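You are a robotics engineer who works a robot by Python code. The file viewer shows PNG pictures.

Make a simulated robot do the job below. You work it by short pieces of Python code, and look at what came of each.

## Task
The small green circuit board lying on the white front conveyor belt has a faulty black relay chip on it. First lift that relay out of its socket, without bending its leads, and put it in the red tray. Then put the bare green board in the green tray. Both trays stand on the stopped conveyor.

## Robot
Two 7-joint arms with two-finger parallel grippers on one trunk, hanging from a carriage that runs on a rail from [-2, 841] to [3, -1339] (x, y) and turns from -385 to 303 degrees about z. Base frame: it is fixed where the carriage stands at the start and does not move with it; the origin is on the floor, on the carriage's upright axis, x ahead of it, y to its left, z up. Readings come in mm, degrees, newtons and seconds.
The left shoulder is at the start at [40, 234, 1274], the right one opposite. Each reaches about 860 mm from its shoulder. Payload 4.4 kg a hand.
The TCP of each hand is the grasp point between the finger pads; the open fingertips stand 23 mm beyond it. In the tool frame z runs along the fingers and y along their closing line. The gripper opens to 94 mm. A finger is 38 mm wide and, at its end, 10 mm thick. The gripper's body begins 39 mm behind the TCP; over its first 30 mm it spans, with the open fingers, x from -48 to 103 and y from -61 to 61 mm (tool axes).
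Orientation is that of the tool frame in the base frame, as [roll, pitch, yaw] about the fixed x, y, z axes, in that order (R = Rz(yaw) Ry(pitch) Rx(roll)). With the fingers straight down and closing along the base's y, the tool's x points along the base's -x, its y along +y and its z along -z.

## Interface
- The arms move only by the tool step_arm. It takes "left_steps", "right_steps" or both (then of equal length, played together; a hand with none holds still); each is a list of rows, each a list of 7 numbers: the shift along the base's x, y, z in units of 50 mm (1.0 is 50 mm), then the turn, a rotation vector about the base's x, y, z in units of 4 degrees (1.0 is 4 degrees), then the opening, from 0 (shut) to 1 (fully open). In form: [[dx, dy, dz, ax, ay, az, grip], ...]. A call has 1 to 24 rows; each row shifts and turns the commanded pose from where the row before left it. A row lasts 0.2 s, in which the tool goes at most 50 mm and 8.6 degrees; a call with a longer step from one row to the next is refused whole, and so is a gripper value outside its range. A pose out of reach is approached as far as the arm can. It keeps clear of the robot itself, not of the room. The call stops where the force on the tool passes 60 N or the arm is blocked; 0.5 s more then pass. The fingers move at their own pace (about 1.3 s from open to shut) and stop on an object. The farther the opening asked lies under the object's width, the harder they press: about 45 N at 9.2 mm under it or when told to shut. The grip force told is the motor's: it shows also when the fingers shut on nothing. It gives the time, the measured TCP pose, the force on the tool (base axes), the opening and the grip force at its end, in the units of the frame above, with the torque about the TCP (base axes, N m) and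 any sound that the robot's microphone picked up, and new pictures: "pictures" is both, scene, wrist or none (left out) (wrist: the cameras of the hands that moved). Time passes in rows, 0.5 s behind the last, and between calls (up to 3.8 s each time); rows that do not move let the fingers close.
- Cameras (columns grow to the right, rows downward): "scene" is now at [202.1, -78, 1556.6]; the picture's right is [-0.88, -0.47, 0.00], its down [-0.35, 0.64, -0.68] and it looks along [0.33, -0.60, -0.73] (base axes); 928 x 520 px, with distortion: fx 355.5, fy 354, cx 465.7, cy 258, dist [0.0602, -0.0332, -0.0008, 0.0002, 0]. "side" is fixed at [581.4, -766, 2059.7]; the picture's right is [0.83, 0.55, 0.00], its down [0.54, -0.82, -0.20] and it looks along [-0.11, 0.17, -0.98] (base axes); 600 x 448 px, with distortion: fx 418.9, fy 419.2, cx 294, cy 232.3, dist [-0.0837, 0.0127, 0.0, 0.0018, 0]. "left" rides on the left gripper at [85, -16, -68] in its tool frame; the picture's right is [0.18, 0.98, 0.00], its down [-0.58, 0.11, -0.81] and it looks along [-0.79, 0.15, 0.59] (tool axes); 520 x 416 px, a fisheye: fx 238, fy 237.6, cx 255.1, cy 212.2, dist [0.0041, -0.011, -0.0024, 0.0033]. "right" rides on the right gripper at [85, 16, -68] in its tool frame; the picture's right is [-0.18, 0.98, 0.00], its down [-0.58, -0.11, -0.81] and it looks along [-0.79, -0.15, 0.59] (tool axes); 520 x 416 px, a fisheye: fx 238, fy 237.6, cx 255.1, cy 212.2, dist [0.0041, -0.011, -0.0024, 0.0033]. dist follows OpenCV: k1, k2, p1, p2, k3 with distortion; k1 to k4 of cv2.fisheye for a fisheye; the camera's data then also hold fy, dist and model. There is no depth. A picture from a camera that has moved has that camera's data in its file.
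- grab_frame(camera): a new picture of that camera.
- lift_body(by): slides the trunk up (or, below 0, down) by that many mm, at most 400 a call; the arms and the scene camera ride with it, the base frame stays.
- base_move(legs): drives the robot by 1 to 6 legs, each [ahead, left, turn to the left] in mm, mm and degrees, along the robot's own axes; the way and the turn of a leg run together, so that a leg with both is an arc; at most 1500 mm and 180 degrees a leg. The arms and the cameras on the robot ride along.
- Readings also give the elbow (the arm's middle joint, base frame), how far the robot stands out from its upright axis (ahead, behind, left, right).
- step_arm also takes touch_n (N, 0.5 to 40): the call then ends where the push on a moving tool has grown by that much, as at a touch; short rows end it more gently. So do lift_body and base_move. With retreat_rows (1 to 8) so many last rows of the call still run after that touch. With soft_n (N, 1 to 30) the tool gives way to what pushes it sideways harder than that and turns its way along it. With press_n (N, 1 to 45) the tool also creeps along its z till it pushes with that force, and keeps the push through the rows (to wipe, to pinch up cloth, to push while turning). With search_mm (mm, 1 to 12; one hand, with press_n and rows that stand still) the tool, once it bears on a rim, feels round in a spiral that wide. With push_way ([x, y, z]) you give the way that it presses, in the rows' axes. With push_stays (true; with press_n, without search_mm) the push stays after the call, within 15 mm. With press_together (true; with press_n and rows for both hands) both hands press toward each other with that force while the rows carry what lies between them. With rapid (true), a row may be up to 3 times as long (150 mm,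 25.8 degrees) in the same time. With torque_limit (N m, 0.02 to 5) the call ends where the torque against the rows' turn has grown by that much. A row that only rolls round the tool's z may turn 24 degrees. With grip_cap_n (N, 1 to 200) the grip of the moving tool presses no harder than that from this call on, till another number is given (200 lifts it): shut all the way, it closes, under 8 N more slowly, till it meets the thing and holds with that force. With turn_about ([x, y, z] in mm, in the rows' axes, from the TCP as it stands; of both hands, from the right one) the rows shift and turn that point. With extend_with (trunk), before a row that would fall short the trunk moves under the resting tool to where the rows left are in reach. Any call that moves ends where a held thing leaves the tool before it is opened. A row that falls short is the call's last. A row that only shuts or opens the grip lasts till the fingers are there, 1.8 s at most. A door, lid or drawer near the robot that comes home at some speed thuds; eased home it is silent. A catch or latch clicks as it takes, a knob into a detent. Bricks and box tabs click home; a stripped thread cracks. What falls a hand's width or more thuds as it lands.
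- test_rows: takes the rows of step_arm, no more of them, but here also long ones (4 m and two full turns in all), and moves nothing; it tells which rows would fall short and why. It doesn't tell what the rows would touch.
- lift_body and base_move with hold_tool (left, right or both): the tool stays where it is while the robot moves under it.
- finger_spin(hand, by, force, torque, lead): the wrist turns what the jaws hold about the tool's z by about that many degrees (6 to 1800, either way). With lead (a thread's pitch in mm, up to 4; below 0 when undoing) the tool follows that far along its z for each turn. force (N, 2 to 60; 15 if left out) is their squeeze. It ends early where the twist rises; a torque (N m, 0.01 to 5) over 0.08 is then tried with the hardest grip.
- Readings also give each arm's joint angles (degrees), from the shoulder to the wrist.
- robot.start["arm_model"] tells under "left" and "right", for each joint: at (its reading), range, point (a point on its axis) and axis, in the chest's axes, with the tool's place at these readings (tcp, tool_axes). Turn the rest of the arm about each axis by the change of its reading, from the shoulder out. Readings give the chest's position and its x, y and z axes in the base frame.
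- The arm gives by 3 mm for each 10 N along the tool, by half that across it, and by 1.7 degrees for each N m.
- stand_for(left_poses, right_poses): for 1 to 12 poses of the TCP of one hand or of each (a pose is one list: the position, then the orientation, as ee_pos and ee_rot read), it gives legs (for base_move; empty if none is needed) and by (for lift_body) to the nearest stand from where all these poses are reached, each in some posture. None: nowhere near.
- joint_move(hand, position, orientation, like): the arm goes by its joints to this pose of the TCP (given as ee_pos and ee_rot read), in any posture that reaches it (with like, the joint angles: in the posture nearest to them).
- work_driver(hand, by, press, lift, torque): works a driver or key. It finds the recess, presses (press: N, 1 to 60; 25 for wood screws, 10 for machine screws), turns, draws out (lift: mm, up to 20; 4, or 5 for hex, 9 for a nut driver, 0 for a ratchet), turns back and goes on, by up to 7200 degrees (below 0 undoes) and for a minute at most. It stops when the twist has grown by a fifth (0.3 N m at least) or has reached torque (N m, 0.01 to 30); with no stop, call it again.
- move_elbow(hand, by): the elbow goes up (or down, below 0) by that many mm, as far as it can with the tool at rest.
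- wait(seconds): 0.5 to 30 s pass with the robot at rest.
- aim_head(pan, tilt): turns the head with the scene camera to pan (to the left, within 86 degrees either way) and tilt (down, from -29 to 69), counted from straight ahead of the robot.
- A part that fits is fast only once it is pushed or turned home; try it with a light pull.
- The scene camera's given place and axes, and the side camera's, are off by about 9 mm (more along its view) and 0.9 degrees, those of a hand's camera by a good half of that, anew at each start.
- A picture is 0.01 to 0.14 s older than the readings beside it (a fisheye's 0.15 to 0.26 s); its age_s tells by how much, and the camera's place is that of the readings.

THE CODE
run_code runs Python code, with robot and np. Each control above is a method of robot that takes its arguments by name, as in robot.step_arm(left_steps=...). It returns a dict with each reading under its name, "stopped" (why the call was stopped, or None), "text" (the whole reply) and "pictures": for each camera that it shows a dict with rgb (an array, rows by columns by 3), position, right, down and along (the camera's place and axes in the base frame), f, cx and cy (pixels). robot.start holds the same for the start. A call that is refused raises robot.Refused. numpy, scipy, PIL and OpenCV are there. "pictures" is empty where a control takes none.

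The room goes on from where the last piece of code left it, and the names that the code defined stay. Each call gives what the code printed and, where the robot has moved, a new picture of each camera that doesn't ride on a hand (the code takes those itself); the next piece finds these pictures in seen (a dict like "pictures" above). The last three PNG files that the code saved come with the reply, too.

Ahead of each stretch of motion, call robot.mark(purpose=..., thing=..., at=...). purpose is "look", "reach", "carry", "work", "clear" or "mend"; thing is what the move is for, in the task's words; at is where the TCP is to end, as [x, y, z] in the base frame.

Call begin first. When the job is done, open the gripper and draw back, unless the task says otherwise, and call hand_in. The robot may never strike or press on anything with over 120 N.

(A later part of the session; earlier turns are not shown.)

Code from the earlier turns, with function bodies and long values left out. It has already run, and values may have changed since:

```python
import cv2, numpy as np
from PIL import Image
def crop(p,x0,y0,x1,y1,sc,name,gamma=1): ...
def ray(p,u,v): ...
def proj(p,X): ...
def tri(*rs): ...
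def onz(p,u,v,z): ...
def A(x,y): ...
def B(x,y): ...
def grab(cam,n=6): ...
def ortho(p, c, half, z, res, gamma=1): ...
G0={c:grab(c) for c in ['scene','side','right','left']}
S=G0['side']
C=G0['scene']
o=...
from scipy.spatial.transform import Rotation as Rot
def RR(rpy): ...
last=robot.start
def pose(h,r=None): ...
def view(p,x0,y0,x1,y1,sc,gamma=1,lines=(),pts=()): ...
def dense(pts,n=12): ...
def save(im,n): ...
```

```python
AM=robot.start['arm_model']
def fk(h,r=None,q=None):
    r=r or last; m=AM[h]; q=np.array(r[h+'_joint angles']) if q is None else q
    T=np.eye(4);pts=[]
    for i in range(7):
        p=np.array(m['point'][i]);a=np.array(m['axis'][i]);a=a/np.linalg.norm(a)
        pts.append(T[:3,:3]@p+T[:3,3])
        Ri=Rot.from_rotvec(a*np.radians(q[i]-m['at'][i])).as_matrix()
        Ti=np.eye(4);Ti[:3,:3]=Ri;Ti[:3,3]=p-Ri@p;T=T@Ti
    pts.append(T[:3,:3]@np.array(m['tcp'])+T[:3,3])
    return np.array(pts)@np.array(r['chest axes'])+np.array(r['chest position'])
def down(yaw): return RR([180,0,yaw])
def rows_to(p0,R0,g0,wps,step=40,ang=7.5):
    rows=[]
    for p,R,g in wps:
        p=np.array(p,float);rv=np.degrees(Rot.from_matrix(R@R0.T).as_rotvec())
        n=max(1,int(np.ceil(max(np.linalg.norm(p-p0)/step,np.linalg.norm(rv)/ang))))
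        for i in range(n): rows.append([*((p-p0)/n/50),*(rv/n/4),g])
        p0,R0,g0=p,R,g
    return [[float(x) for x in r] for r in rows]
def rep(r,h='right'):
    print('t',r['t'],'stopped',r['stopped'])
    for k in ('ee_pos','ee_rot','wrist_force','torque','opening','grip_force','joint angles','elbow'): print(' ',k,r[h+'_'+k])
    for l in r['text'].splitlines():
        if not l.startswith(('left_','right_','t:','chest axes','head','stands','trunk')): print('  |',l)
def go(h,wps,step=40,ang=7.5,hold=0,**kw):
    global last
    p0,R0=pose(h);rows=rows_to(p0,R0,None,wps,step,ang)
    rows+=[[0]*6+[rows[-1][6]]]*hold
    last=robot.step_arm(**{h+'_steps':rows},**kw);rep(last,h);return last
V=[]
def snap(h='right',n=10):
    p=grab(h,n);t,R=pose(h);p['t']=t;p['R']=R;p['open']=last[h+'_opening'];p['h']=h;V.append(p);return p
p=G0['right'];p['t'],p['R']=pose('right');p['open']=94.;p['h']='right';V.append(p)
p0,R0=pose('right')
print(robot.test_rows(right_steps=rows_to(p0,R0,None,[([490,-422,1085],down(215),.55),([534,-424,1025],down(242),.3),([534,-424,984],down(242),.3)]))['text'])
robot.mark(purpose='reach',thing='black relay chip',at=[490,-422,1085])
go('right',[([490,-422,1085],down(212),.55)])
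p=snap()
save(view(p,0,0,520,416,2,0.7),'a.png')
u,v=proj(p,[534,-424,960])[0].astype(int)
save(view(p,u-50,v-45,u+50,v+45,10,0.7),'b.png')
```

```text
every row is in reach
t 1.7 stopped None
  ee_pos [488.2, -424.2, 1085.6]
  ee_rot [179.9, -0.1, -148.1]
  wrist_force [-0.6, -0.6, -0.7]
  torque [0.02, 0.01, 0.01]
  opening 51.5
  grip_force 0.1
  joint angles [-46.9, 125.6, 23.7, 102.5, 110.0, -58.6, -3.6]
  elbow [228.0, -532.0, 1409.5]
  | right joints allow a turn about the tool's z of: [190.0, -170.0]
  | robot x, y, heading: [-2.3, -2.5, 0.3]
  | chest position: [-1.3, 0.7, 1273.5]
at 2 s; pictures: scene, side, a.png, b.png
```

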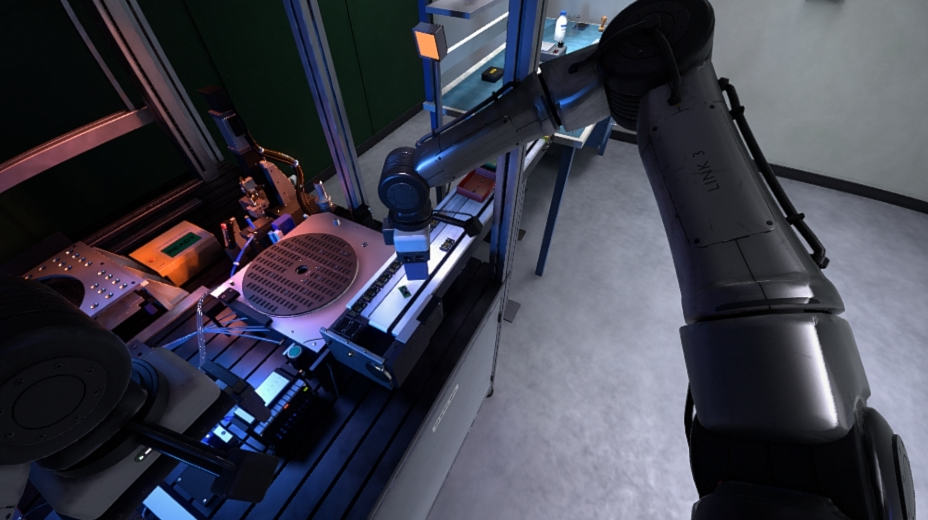

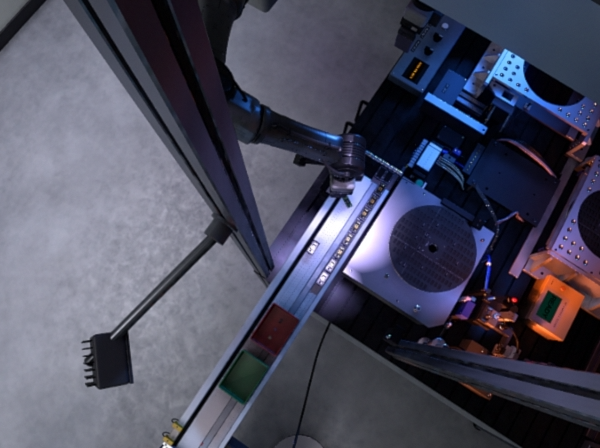

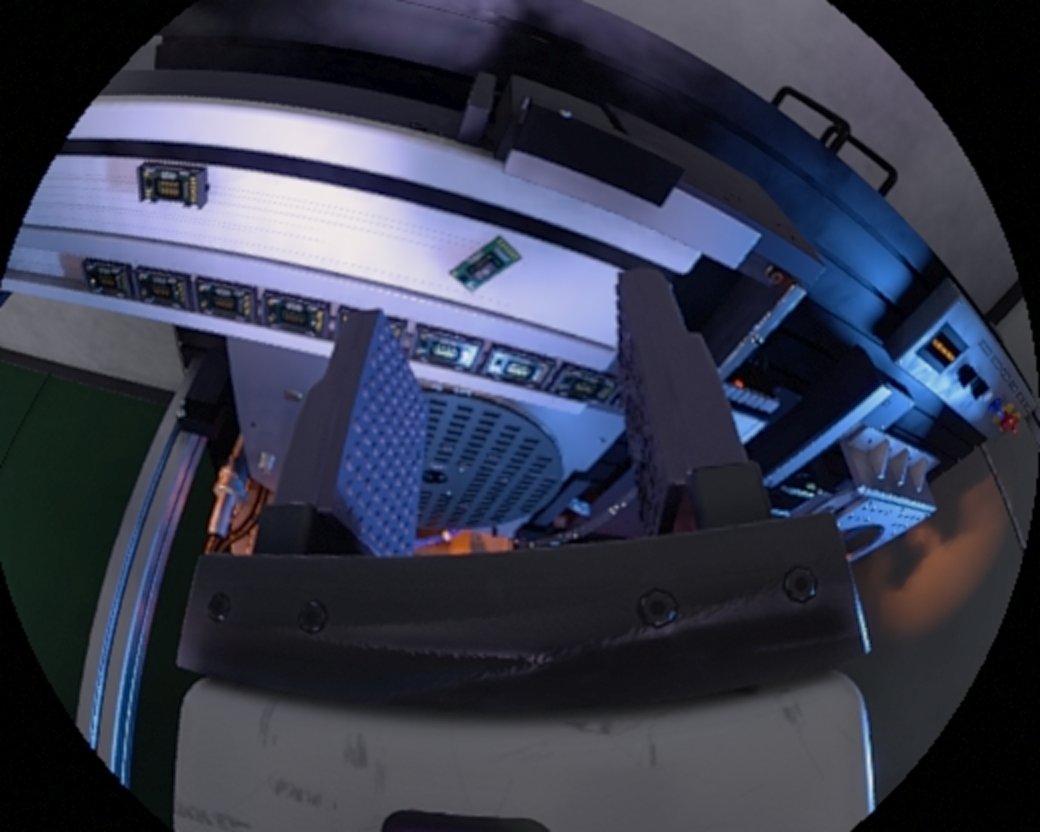

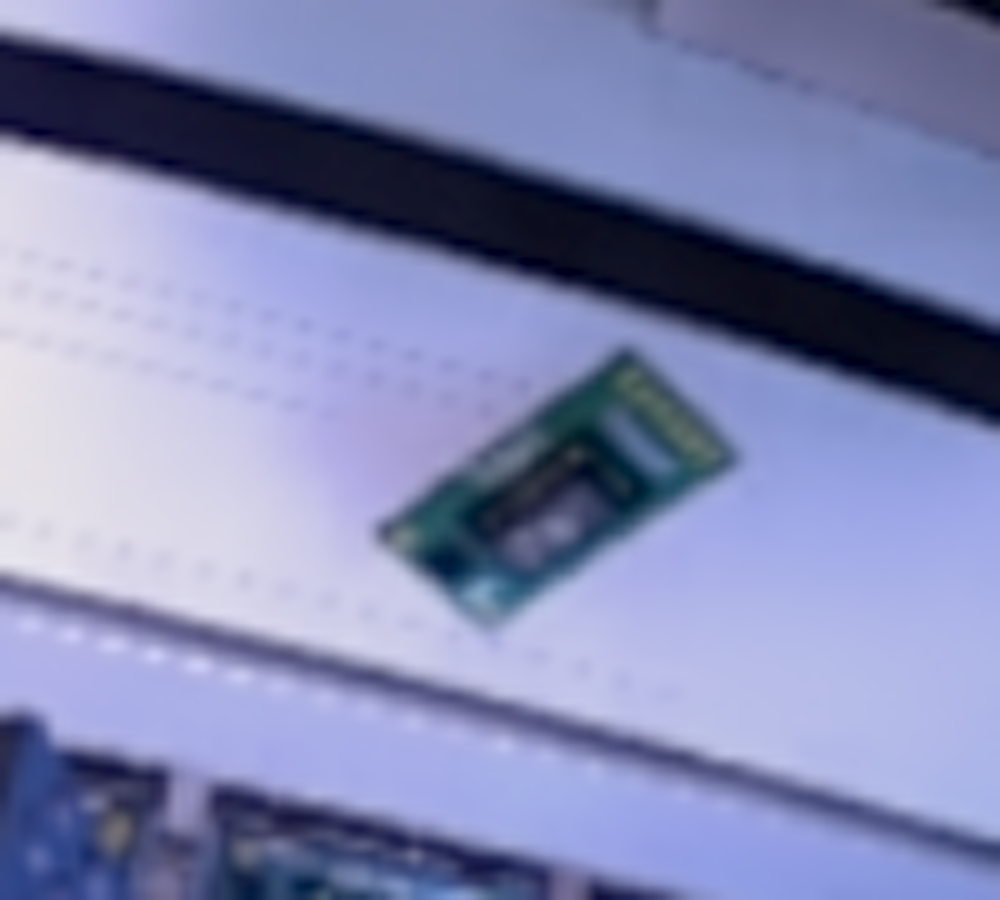

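```python
def px(x,y,x0,y0,sc): return np.array([x0+(x+.5)/sc-.5,y0+(y+.5)/sc-.5])
c1=[px(x,y,u-50,v-45,10) for x,y in [(627,345),(743,459),(490,632),(375,533)]]
print(c1)
m=np.mean(c1,0)
print(tri(ray(V[0],*px(826,268,70,110,4)),ray(V[1],*m)))
Q=np.array([onz(V[1],*c,958) for c in c1]);print(Q,Q.mean(0))
for i in range(4):
    d=Q[(i+1)%4]-Q[i];print(np.linalg.norm(d).round(1),np.degrees(np.arctan2(d[1],d[0])).round(1))
robot.mark(purpose='reach',thing='black relay chip',at=[534,-423,1025])
go('right',[([534,-423,1025],down(242),.28)])
p=snap()
save(view(p,0,0,520,416,2,0.7),'a.png')
u,v=proj(p,[534,-424,960])[0].astype(int);print(u,v)
save(view(p,u-50,v-45,u+50,v+45,10,0.7),'b.png')
for p in V: print(p['R'].T@(p['position']-p['t']), (np.array([p['right'],p['down'],p['along']])@p['R']).round(4).tolist())
```

```text
[array([249.2, 117. ]), array([260.9, 128.4]), array([235.6, 145.8]), array([224.1, 135.8])]
(array([ 536.5, -418.8,  958.1]), [0.5, 0.5])
[[ 518.6 -418.   958. ]
 [ 526.8 -403.   958. ]
 [ 556.1 -419.2  958. ]
 [ 547.9 -433.9  958. ]] [ 537.3 -418.5  958. ]
17.1 61.3
33.4 -28.9
16.9 -118.9
33.4 151.5
t 3.1 stopped None
  ee_pos [536.6, -421.0, 1027.4]
  ee_rot [-179.9, 0.0, -117.8]
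  wrist_force [0.8, 0.3, 0.3]
  torque [-0.01, 0.01, 0.01]
  opening 26.5
  grip_force 0.0
  joint angles [-62.7, 130.1, 31.6, 90.7, 110.7, -54.8, -36.9]
  elbow [278.3, -507.9, 1367.6]
  | right joints allow a turn about the tool's z of: [220.0, -130.0]
  | robot x, y, heading: [-2.3, -2.5, 0.3]
  | chest position: [-1.0, 0.8, 1273.5]
255 119
[ 85.5  15.7 -69.1] [[-0.1843, 0.9828, 0.0014], [-0.5813, -0.1079, -0.8065], [-0.7925, -0.1495, 0.5912]]
[ 84.5  16.2 -68.4] [[-0.1844, 0.9829, 0.0019], [-0.5816, -0.1075, -0.8064], [-0.7923, -0.1497, 0.5915]]
[ 84.8  15.9 -67.5] [[-0.188, 0.9822, -0.0031], [-0.5821, -0.114, -0.8051], [-0.791, -0.1495, 0.5933]]
at 3 s; pictures: scene, side, a.png, b.png
```

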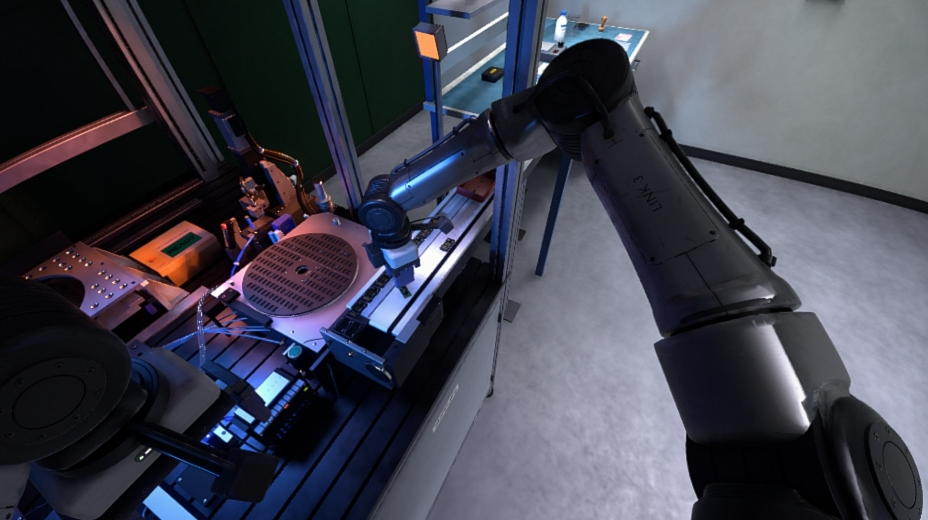

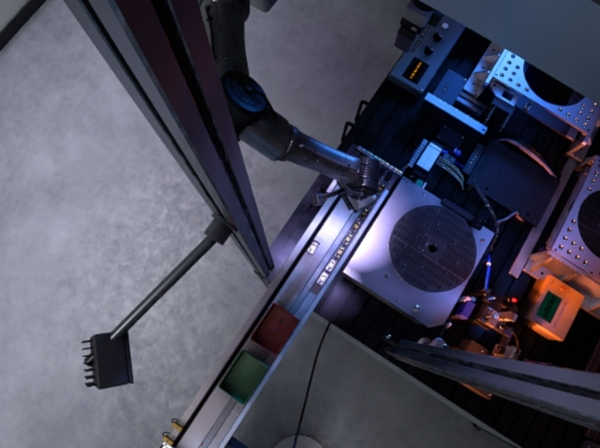

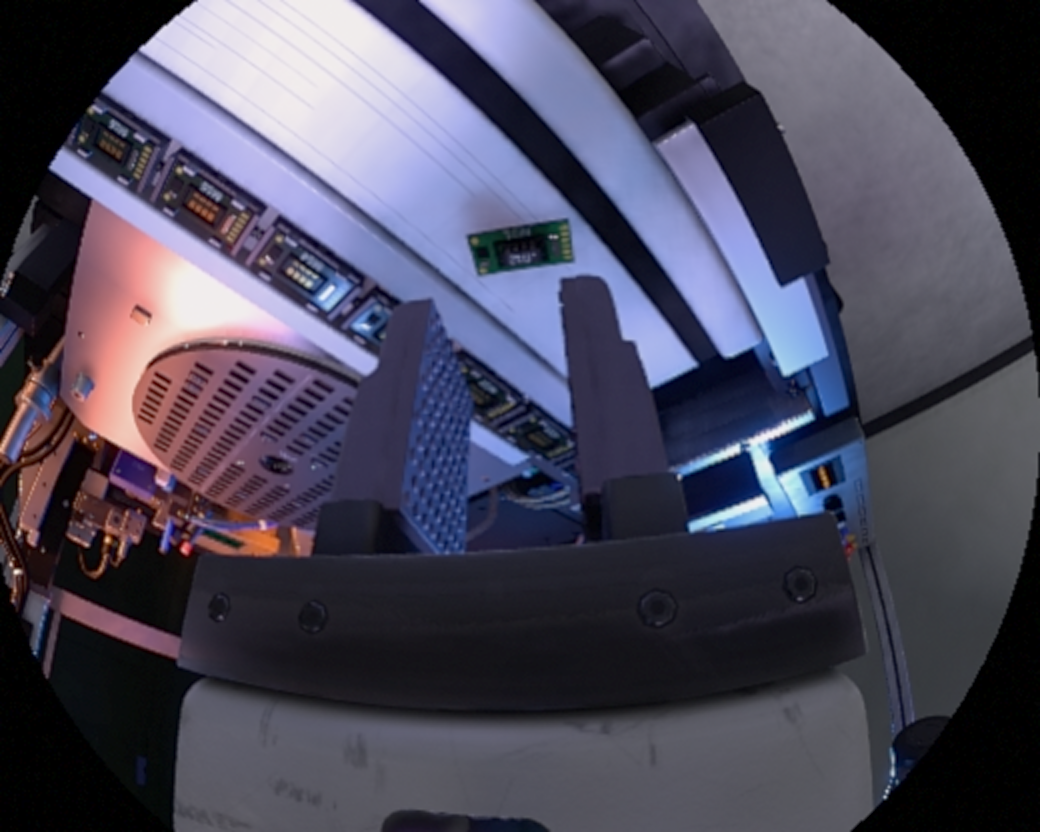

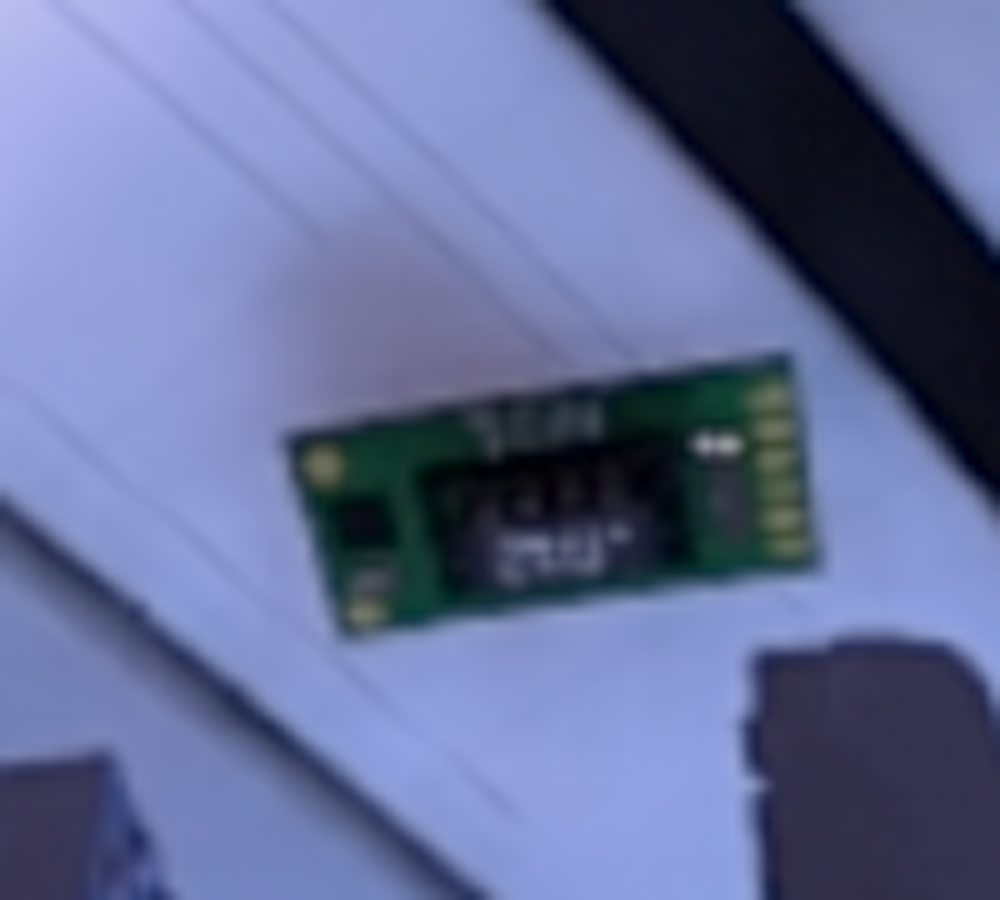

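```python
np.set_printoptions(precision=2,suppress=True)
print(V[2]['position'],V[2]['along'])
for i in range(3):
    r=robot.grab_frame(camera='right');q=r['pictures']['right'];print(q['position'],q['along'].round(4).tolist(),q['right'].round(4).tolist())
print(r.keys())
p=snap(n=20)
save(view(p,222,97,298,150,18,0.5),'a.png')
def fing(p,c):
    return view(p,c[0]-25,c[1]-15,c[0]+25,c[1]+65,8,0.5)
cs=[[(152,161),(355,133)],[(190,156),(310,136)],[(215,150),(281,139)]]
save(np.hstack([fing(V[i],cs[j][0]) for j,i in enumerate((0,1,3))]),'b.png')
save(np.hstack([fing(V[i],cs[j][1]) for j,i in enumerate((0,1,3))]),'c.png')
```

```text
[ 482.9 -488.6 1094.9] [ 0.5   0.63 -0.59]
[ 482.9 -488.6 1094.9] [0.5021, 0.6295, -0.593] [-0.7811, 0.6244, 0.0014]
[ 482.9 -488.6 1094.9] [0.5021, 0.6295, -0.593] [-0.7811, 0.6244, 0.0014]
[ 482.9 -488.6 1094.9] [0.5021, 0.6295, -0.593] [-0.7811, 0.6244, 0.0014]
dict_keys(['stopped', 'text', 'taken', 'pictures'])
at 3 s; pictures: a.png, b.png, c.png
```

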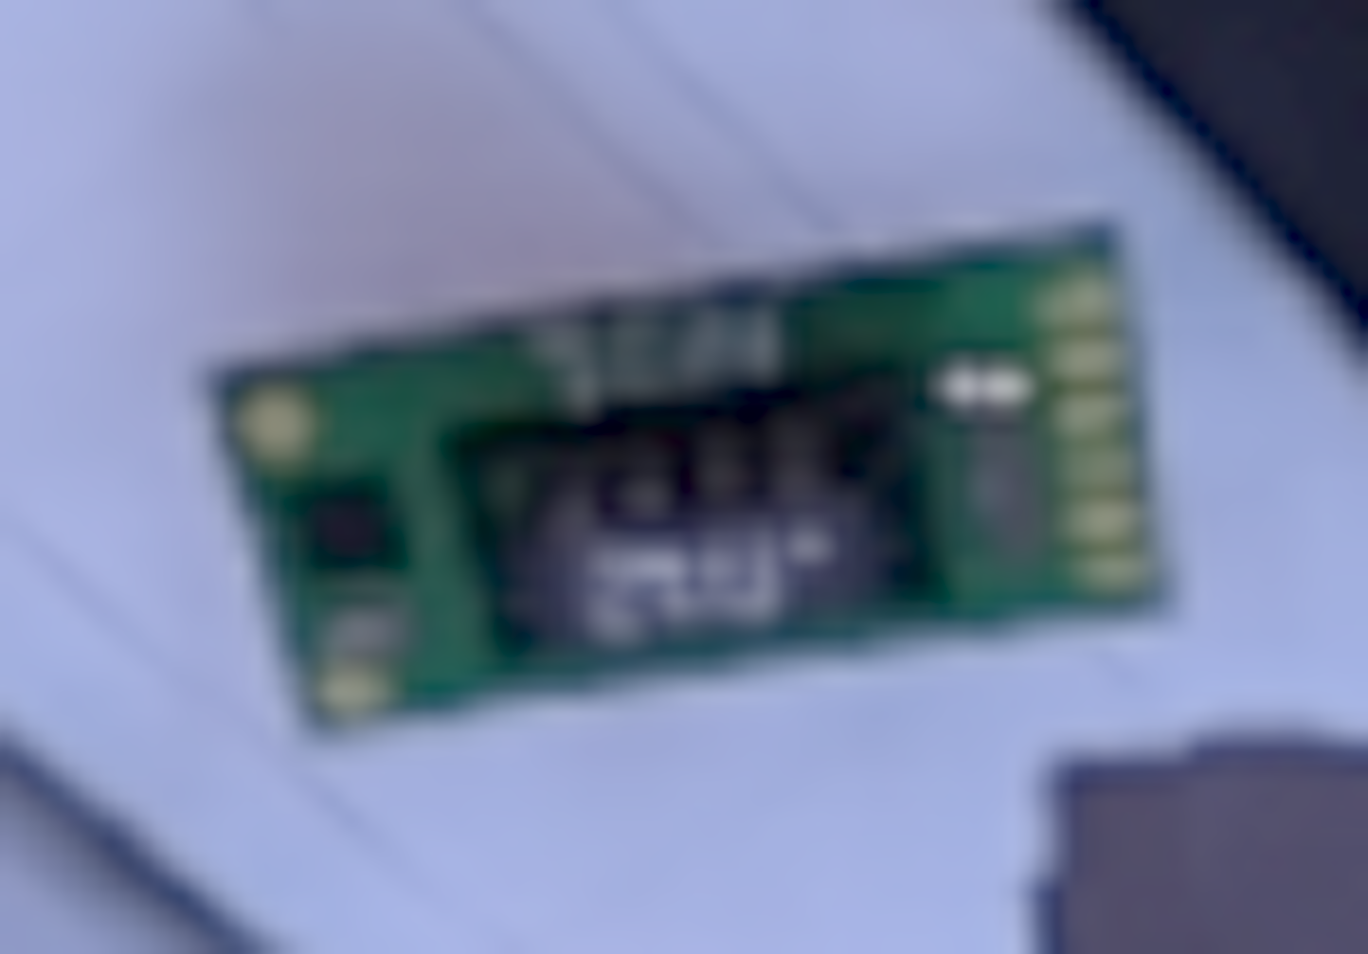

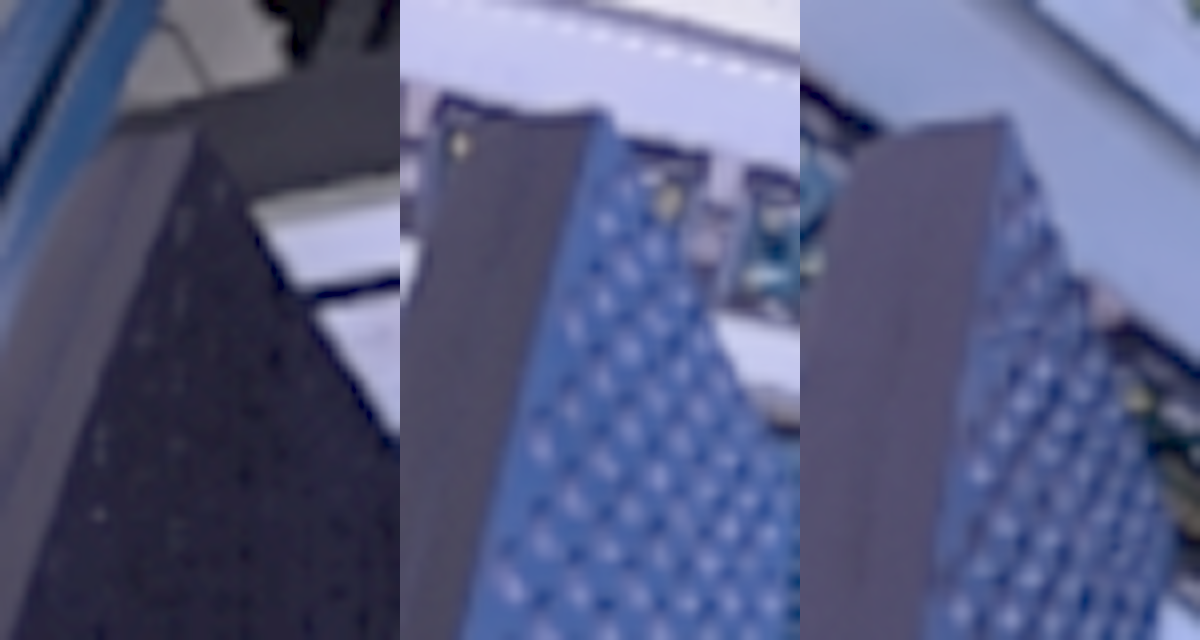

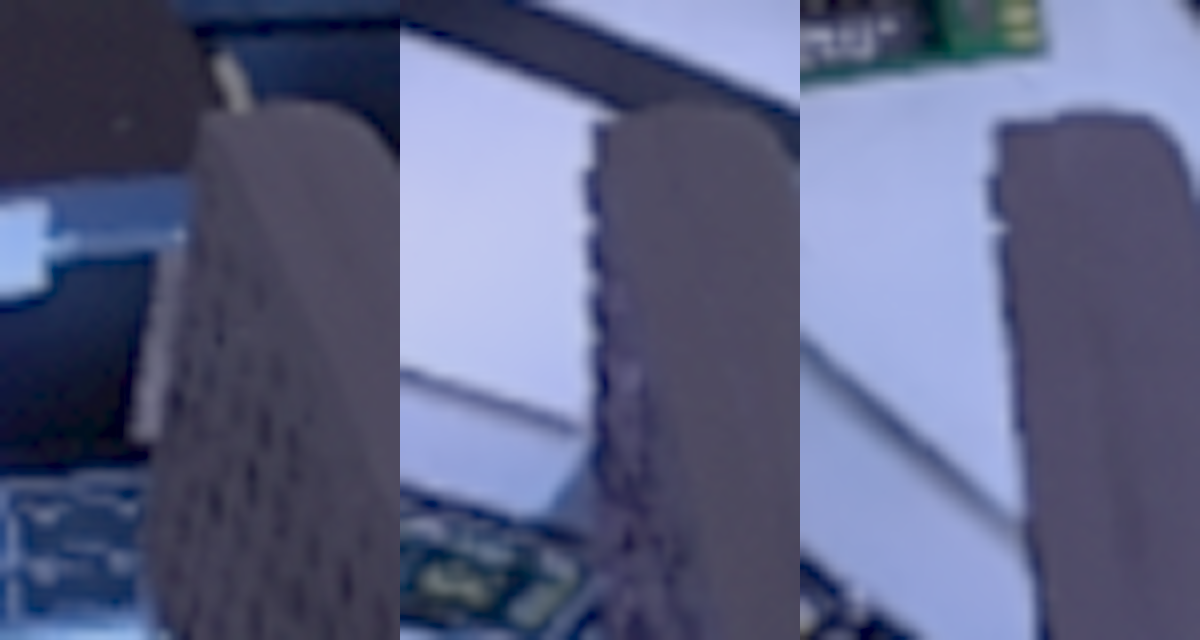

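```python
VV=[V[0],V[1],V[3]]
F={'farL':[(181,208),(212,200),(236,200)],
'hole':[(298,231),(217,238),(139,232)],
'pin':[(244,221),(146,197),(70,157)],
'beltN':[(326,163),(0,0),(348,183)],
'beltF':[(326,178),(0,0),(325,194)],
'rail':[(326,158),(341,136),(363,179)],
'brk':[(303,141),(342,87),(414,133)],
'brk2':[(303,151),(331,103),(392,143)]}
rows_=[]
for j in range(3):
    row=[]
    for k,c in F.items():
        c=c[j]
        im=view(VV[j],c[0]-12,c[1]-12,c[0]+13,c[1]+13,8,0.5,pts=[c]) if c[0] else np.zeros((200,200,3),np.uint8)
        row.append(im)
    rows_.append(np.hstack(row))
save(np.vstack(rows_),'a.png')
save(view(V[0],261,162,291,192,24,0.7),'b.png')
save(view(V[1],218,110,268,152,22,0.6),'c.png')
```

```text
at 3 s; pictures: a.png, b.png, c.png
```

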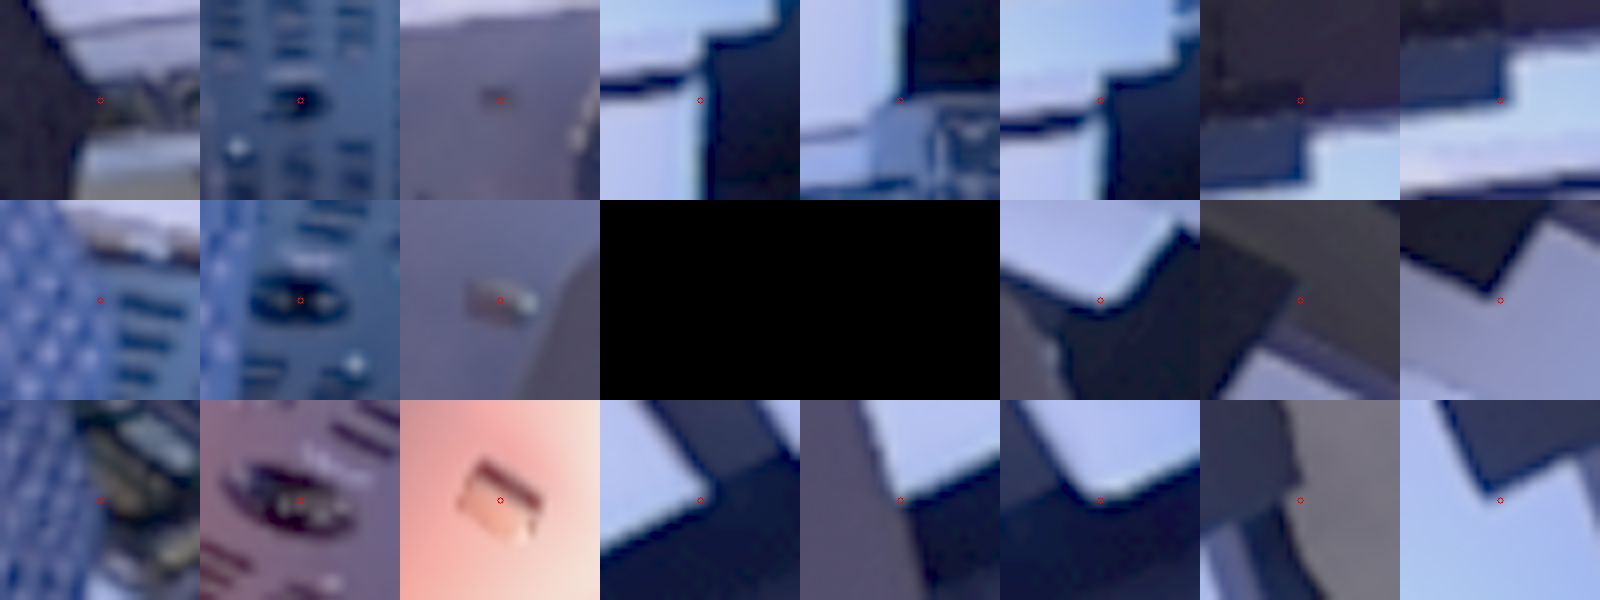

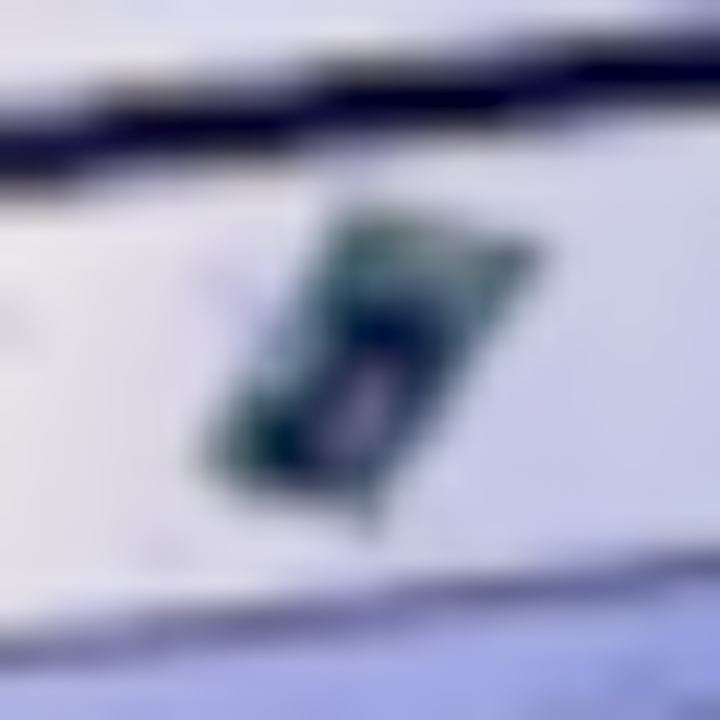

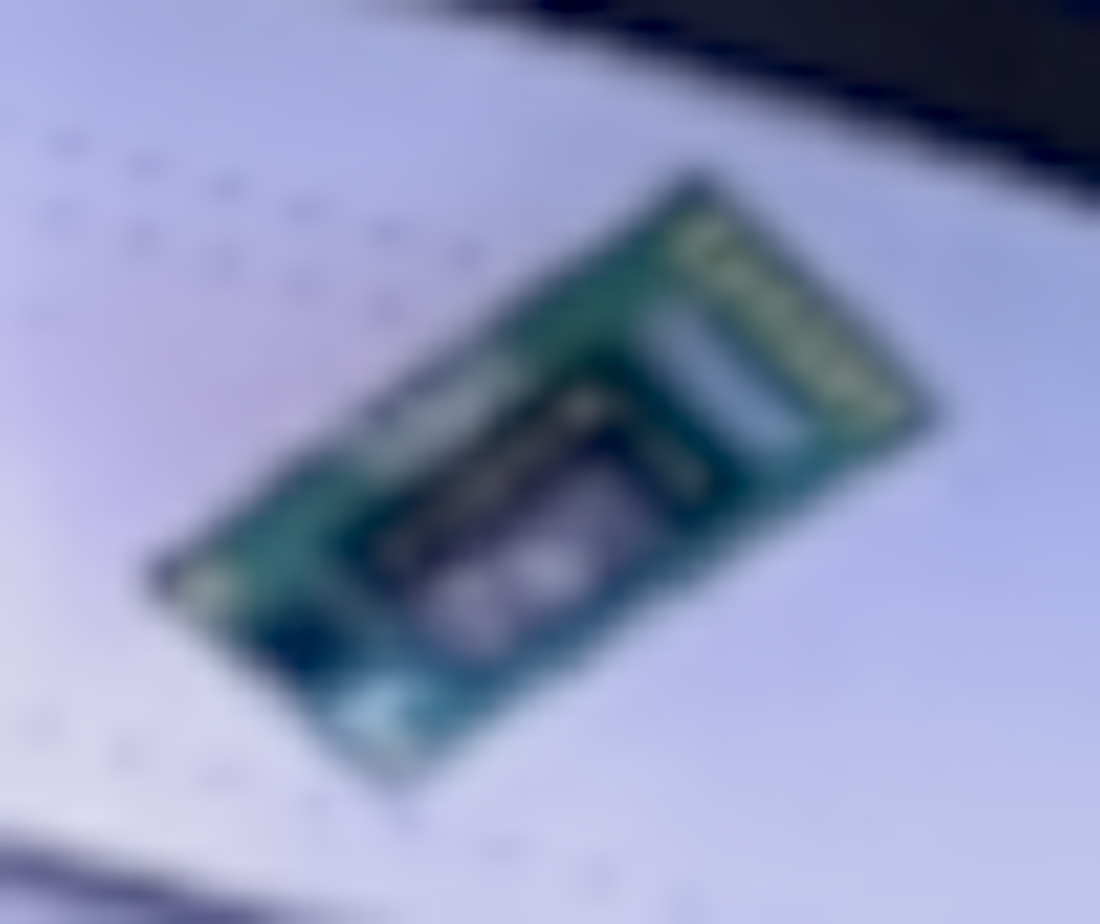

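```python
from scipy.optimize import least_squares
Rc_nom=np.mean([np.array([p['right'],p['down'],p['along']])@p['R'] for p in VV],0); U,_,Wt=np.linalg.svd(Rc_nom);Rc_nom=U@Wt
tc_nom=np.array([85.,16.,-68.3])
def fe(c,p=V[0]):
    c=np.atleast_2d(c);r=np.hypot(c[:,0],c[:,1]);th=np.arctan2(r,c[:,2]);k=p['dist']
    td=th*(1+k[0]*th**2+k[1]*th**4+k[2]*th**6+k[3]*th**8)
    return np.stack([p['cx']+p['f']*td*c[:,0]/r,p['cy']+p['fy']*td*c[:,1]/r],1)
def toolpose(p):
    # mean of the TCP reading and the one implied by the camera's data
    Rw=np.array([p['right'],p['down'],p['along']]).T@Rc_nom
    U,_,Wt=np.linalg.svd(Rw+p['R']);R=U@Wt
    return (p['t']+p['position']-R@tc_nom)/2,R
fobs=[(94,-1,1,px(198,128,127,146,8)),(94,1,1,px(203,112,330,118,8)),(51.5,-1,1,px(207,107,165,141,8)),(51.5,1,1,px(196,122,285,121,8)),(26.5,-1,1,px(209,114,190,135,8)),(26.5,1,1,px(196,121,256,124,8)),
      (94,-1,-1,np.array([181,208.])),(51.5,-1,-1,np.array([213.5,204])),(26.5,-1,-1,np.array([236.5,201])),(94,1,-1,px(143,520,330,118,8))]
feat={'hole':{0:(298,231.3),1:(217,238),2:(138,232.3)},'pin':{0:(243.8,220.8),1:(146.3,197),2:(70,157)},
'rail':{0:(326,159),1:(342,137.7),2:(362.5,179.7)},'brk2':{0:(304.3,151.2),1:(329.6,103),2:(390.5,143.3)},'beltN':{0:(326.3,161),2:(349.8,181.8)}}
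bobs={0:[px(*c,261,162,24) for c in [(335,185),(555,240),(375,535),(185,475)]],
1:[px(*c,218,110,22) for c in [(697,160),(955,412),(398,800),(135,575)]],
2:[px(*c,222,97,18) for c in [(1122,218),(1175,607),(308,738),(195,368)]]}
bz={0:[1,1,0,0],1:[1,.7,0,.7],2:[1,0,0,1]}
SG=np.array([[-1,-1],[-1,1],[1,1],[1,-1]])
def unpack(x):
    d={'tc':tc_nom+x[:3],'Rc':Rot.from_rotvec(np.radians(x[3:6])).as_matrix()@Rc_nom,'e':x[6],'fw':x[7],'fz':x[8],'b':x[9:16]}
    n=len(VV);d['dp']=x[16:16+6*n].reshape(n,6);d['X']=x[16+6*n:].reshape(-1,3);return d
def vpose(d,j):
    t,R=toolpose(VV[j]);return t+d['dp'][j,:3],Rot.from_rotvec(np.radians(d['dp'][j,3:])).as_matrix()@R
def pw(d,j,X):
    t,R=vpose(d,j);return fe(((np.atleast_2d(X)-t)@R-d['tc'])@d['Rc'].T)
def bw(b,Pb):
    return np.atleast_2d(Pb)@Rot.from_euler('z',b[3],degrees=True).as_matrix().T+b[:3]
def res(x):
    d=unpack(x);r=[x[:3]/4,x[3:6]/.5,[(d['e']-.6)/1.,(d['fw']-18.5)/.6,(d['fz']-22.7)/.4,(d['b'][6]-1.4)/.4],(d['dp']/[.4,.4,.4,.1,.1,.1]).ravel()]
    for o,sy,sx,uv in fobs: r.append((fe((np.array([sx*d['fw'],sy*(o/2+d['e']),d['fz']])-d['tc'])@d['Rc'].T)[0]-uv)/(.5 if sx>0 else np.array([.7,2.])))
    for X,f in zip(d['X'],feat.values()):
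        for j,uv in f.items(): r.append((pw(d,j,X)[0]-uv)/.6)
    b=d['b']
    for j in bobs: r.append(((pw(d,j,bw(b,np.c_[SG*b[4:6]/2,-np.array(bz[j])*b[6]]))-bobs[j])/(.7 if j==0 else .4)).ravel())
    return np.concatenate(r)
def solve():
    X0=[tri(*[ray(VV[j],*uv) for j,uv in f.items()])[0] for f in feat.values()]
    x0=np.r_[np.zeros(6),.6,18.5,22.7,537,-418.5,958,-28.8,33.4,17,1.4,np.zeros(6*len(VV)),np.ravel(X0)]
    s=least_squares(res,x0);sd=np.sqrt(np.diag(np.linalg.inv(s.jac.T@s.jac)))
    print('chi2',2*s.cost,'dof',len(s.fun)-len(s.x));print(s.x[:16]);print(sd[:16]);return unpack(s.x)
D=solve();print(D['dp']);print(D['X'])
def cal(p,j=None):
    t,R=toolpose(p) if j is None else vpose(D,j)
    q=dict(p);q['position']=t+R@D['tc'];M=D['Rc']@R.T;q['right'],q['down'],q['along']=M;return q
CV=[cal(p,j) for j,p in enumerate(VV)]
b=D['b'];Rb=Rot.from_euler('z',b[3],degrees=True).as_matrix()
X,e=tri(ray(CV[1],*px(541,557,218,110,22)),ray(CV[2],*px(700,565,222,97,18)),ray(CV[0],*px(357,405,261,162,24)));print('relay top',X,(X-b[:3])@Rb,e)
for j,cr,pts in [(1,(218,110,22),[(600,345),(750,490),(330,540)]),(2,(222,97,18),[(438,428),(905,362),(490,665),(945,595)])]:
    for c in pts: print(j,c,[(onz(CV[j],*px(*c,*cr),b[2]+h)-b[:3])@Rb for h in (0,2)])
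for j,cr,pts in [(1,(218,110,22),[(600,445),(685,525),(480,665),(400,595)]),(2,(222,97,18),[(500,545),(890,490),(530,655),(900,600)])]:
    for c in pts: print(j,c,[(onz(CV[j],*px(*c,*cr),b[2]+h)-b[:3])@Rb for h in (4,6)])
```

```text
chi2 78.90610848315393 dof 51
[  -4.21   -1.09    6.77    0.08   -0.21   -0.02    1.3    18.56   22.64
  535.04 -418.23  958.92  -27.88   32.23   16.19    1.03]
[0.57 0.45 0.68 0.18 0.18 0.16 0.2  0.28 0.4  0.7  0.73 1.55 0.41 0.37
 0.33 0.34]
[[ 0.11 -0.03 -0.02 -0.05 -0.03  0.09]
 [-0.84 -0.12 -0.37 -0.06  0.13  0.06]
 [ 0.73  0.15  0.39  0.1  -0.04 -0.16]]
[[ 773.91 -383.45  934.59]
 [ 669.85 -506.65  958.34]
 [ 499.04 -328.09  961.69]
 [ 468.14 -366.61  974.44]
 [ 509.84 -325.09  955.07]]
relay top [ 534.48 -418.64  963.61] [-0.3  -0.63  4.69] [0.6, 0.8, 1.2]
1 (600, 345) [array([-7.37, -4.24,  0.  ]), array([-8.27, -5.15,  2.  ])]
1 (750, 490) [array([-7.14,  5.52,  0.  ]), array([-8.05,  4.5 ,  2.  ])]
1 (330, 540) [array([ 8.12, -4.5 ,  0.  ]), array([ 7.05, -5.4 ,  2.  ])]
2 (438, 428) [array([ 8.4 , -4.22,  0.  ]), array([ 8.09, -5.42,  2.  ])]
2 (905, 362) [array([-7.96, -3.98,  0.  ]), array([-8.02, -5.18,  2.  ])]
2 (490, 665) [array([8.71, 6.22, 0.  ]), array([8.39, 4.86, 2.  ])]
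2 (945, 595) [array([-7.97,  6.1 ,  0.  ]), array([-8.03,  4.75,  2.  ])]
1 (600, 445) [array([-5.8 , -2.33,  4.  ]), array([-6.74, -3.28,  6.  ])]
1 (685, 525) [array([-5.71,  3.06,  4.  ]), array([-6.65,  2.06,  6.  ])]
1 (480, 665) [array([5.81, 2.77, 4.  ]), array([4.75, 1.77, 6.  ])]
1 (400, 595) [array([ 5.79, -2.23,  4.  ]), array([ 4.72, -3.18,  6.  ])]
2 (500, 545) [array([ 6.7 , -1.47,  4.  ]), array([ 6.4 , -2.75,  6.  ])]
2 (890, 490) [array([-6.83, -1.31,  4.  ]), array([-6.91, -2.59,  6.  ])]
2 (530, 655) [array([6.61, 3.35, 4.  ]), array([6.32, 1.99, 6.  ])]
2 (900, 600) [array([-6.51,  3.34,  4.  ]), array([-6.59,  1.98,  6.  ])]
at 3 s; pictures: none, as the robot has not moved
```

```python
t,R=vpose(D,2);print(t,Rot.from_matrix(R).as_euler('xyz',degrees=True))
def rel(d,g,n,rot=(0,0,0),hold=0,h='right',**kw):
    global last
    rows=[[*(np.array(d,float)/n/50),*(np.array(rot,float)/n/4),g] for i in range(n)]+[[0]*6+[g]]*hold
    last=robot.step_arm(**{h+'_steps':[[float(x) for x in r] for r in rows]},**kw);rep(last,h);return last
tgt=np.array([535.0,-418.2,992.])
robot.mark(purpose='reach',thing='black relay chip',at=[535.0,-418.2,985])
rel(tgt-t,20/94,4,hold=1)
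p=snap(n=20)
save(view(p,0,0,520,416,2,0.7),'a.png')
u,v=proj(cal(p),b[:3]+[0,0,2])[0].astype(int);print(u,v)
save(view(p,u-42,v-32,u+42,v+28,16,0.5),'b.png')
```

```text
[ 537.41 -420.83 1027.37] [ 179.99    0.08 -118.03]
t 4.4 stopped None
  ee_pos [535.2, -419.5, 991.4]
  ee_rot [-179.8, 0.1, -118.0]
  wrist_force [-0.4, 0.5, 4.5]
  torque [0.0, 0.06, 0.02]
  opening 19.8
  grip_force 0.3
  joint angles [-66.4, 132.0, 29.9, 89.5, 110.9, -49.8, -36.6]
  elbow [288.1, -504.9, 1356.9]
  | right joints allow a turn about the tool's z of: [220.0, -130.0]
  | robot x, y, heading: [-2.3, -2.5, 0.3]
  | chest position: [-0.9, 0.6, 1274.1]
256 162
at 4 s; pictures: scene, side, a.png, b.png
```

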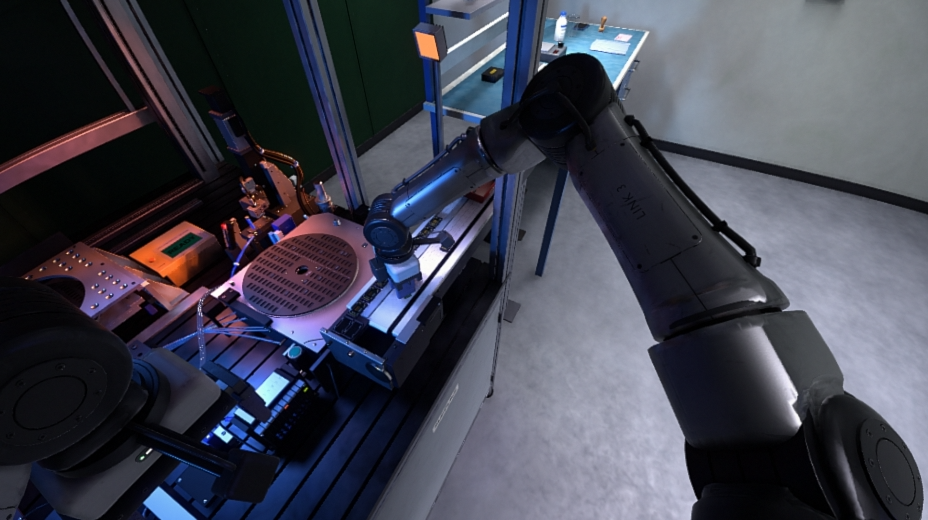

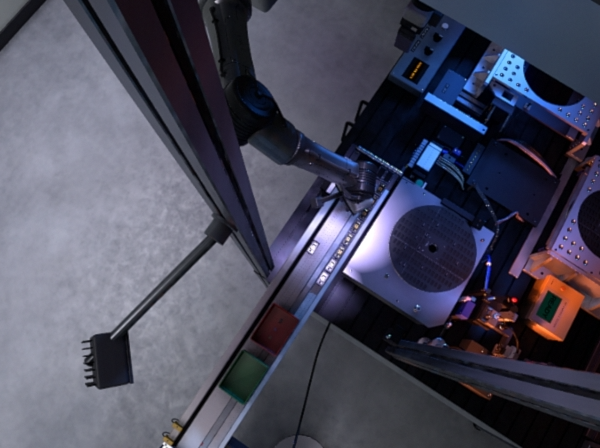

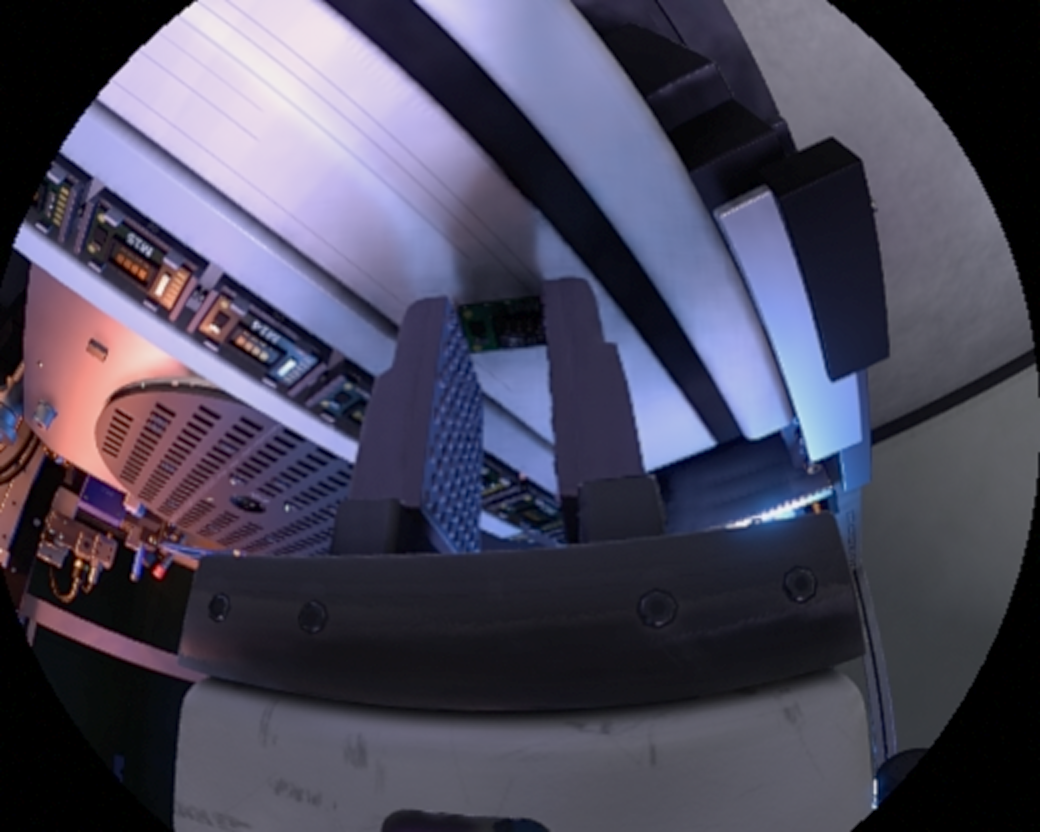

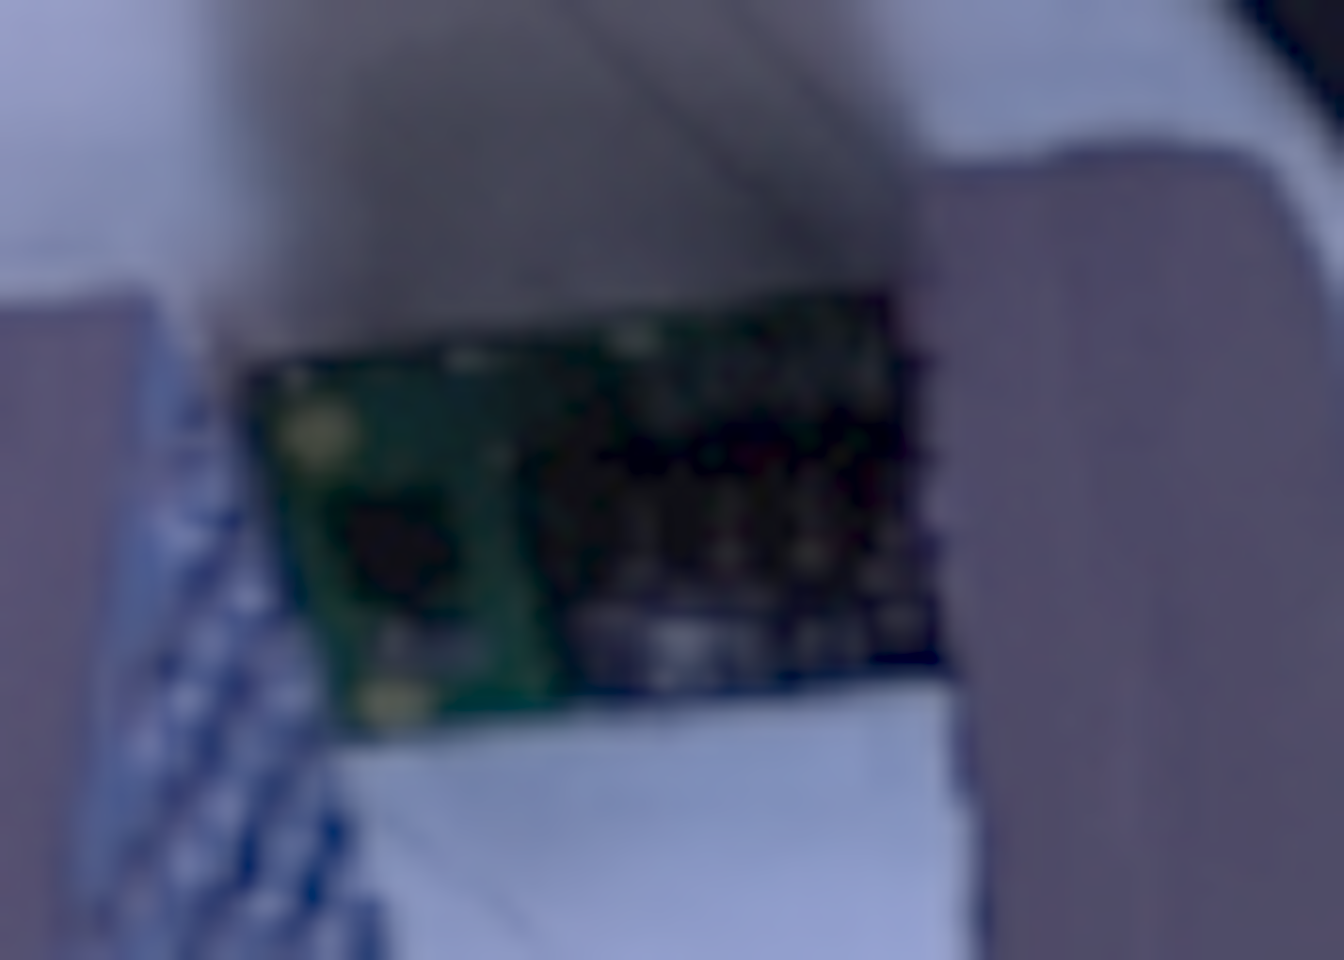

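```python
last=robot.wait(seconds=1.0);rep(last)
p=snap(n=20);print(p['position'],V[-2]['position'])
VV.append(p)
def model_lines(q,b,hs=2.,hr=5.):
    def rect(L,W,z): return proj(q,bw(b,dense([[-L/2,-W/2,z],[-L/2,W/2,z],[L/2,W/2,z],[L/2,-W/2,z],[-L/2,-W/2,z]])))
    return [rect(b[4],b[5],0),rect(b[4],b[5],-b[6]),rect(16.2,9.4,hs),rect(12,5.5,hr)]
def finger_lines(o):
    return [fe((dense([[D['fw'],s*(o/2+D['e']),-10],[D['fw'],s*(o/2+D['e']),D['fz']],[-D['fw'],s*(o/2+D['e']),D['fz']]])-D['tc'])@D['Rc'].T) for s in (1,-1)]
save(view(p,214,130,298,190,16,0.45,model_lines(cal(p),b)+finger_lines(p['open'])),'a.png')
save(view(grab('scene'),375,255,435,315,16,0.7),'b.png')
pl=grab('left');save(view(pl,15,70,85,135,14,0.8),'c.png')
```

```text
t 5.4 stopped None
  ee_pos [535.2, -419.5, 991.4]
  ee_rot [-179.9, 0.1, -118.0]
  wrist_force [-0.5, 0.7, 3.5]
  torque [0.0, 0.05, -0.02]
  opening 19.8
  grip_force 0.2
  joint angles [-66.4, 132.0, 29.9, 89.5, 110.9, -49.8, -36.7]
  elbow [288.1, -504.9, 1356.9]
  | robot x, y, heading: [-2.3, -2.5, 0.3]
  | chest position: [-0.9, 0.6, 1274.0]
[ 481.2 -485.7 1059.4] [ 481.2 -485.7 1059.3]
at 5 s; pictures: scene, side, a.png, b.png, c.png
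```

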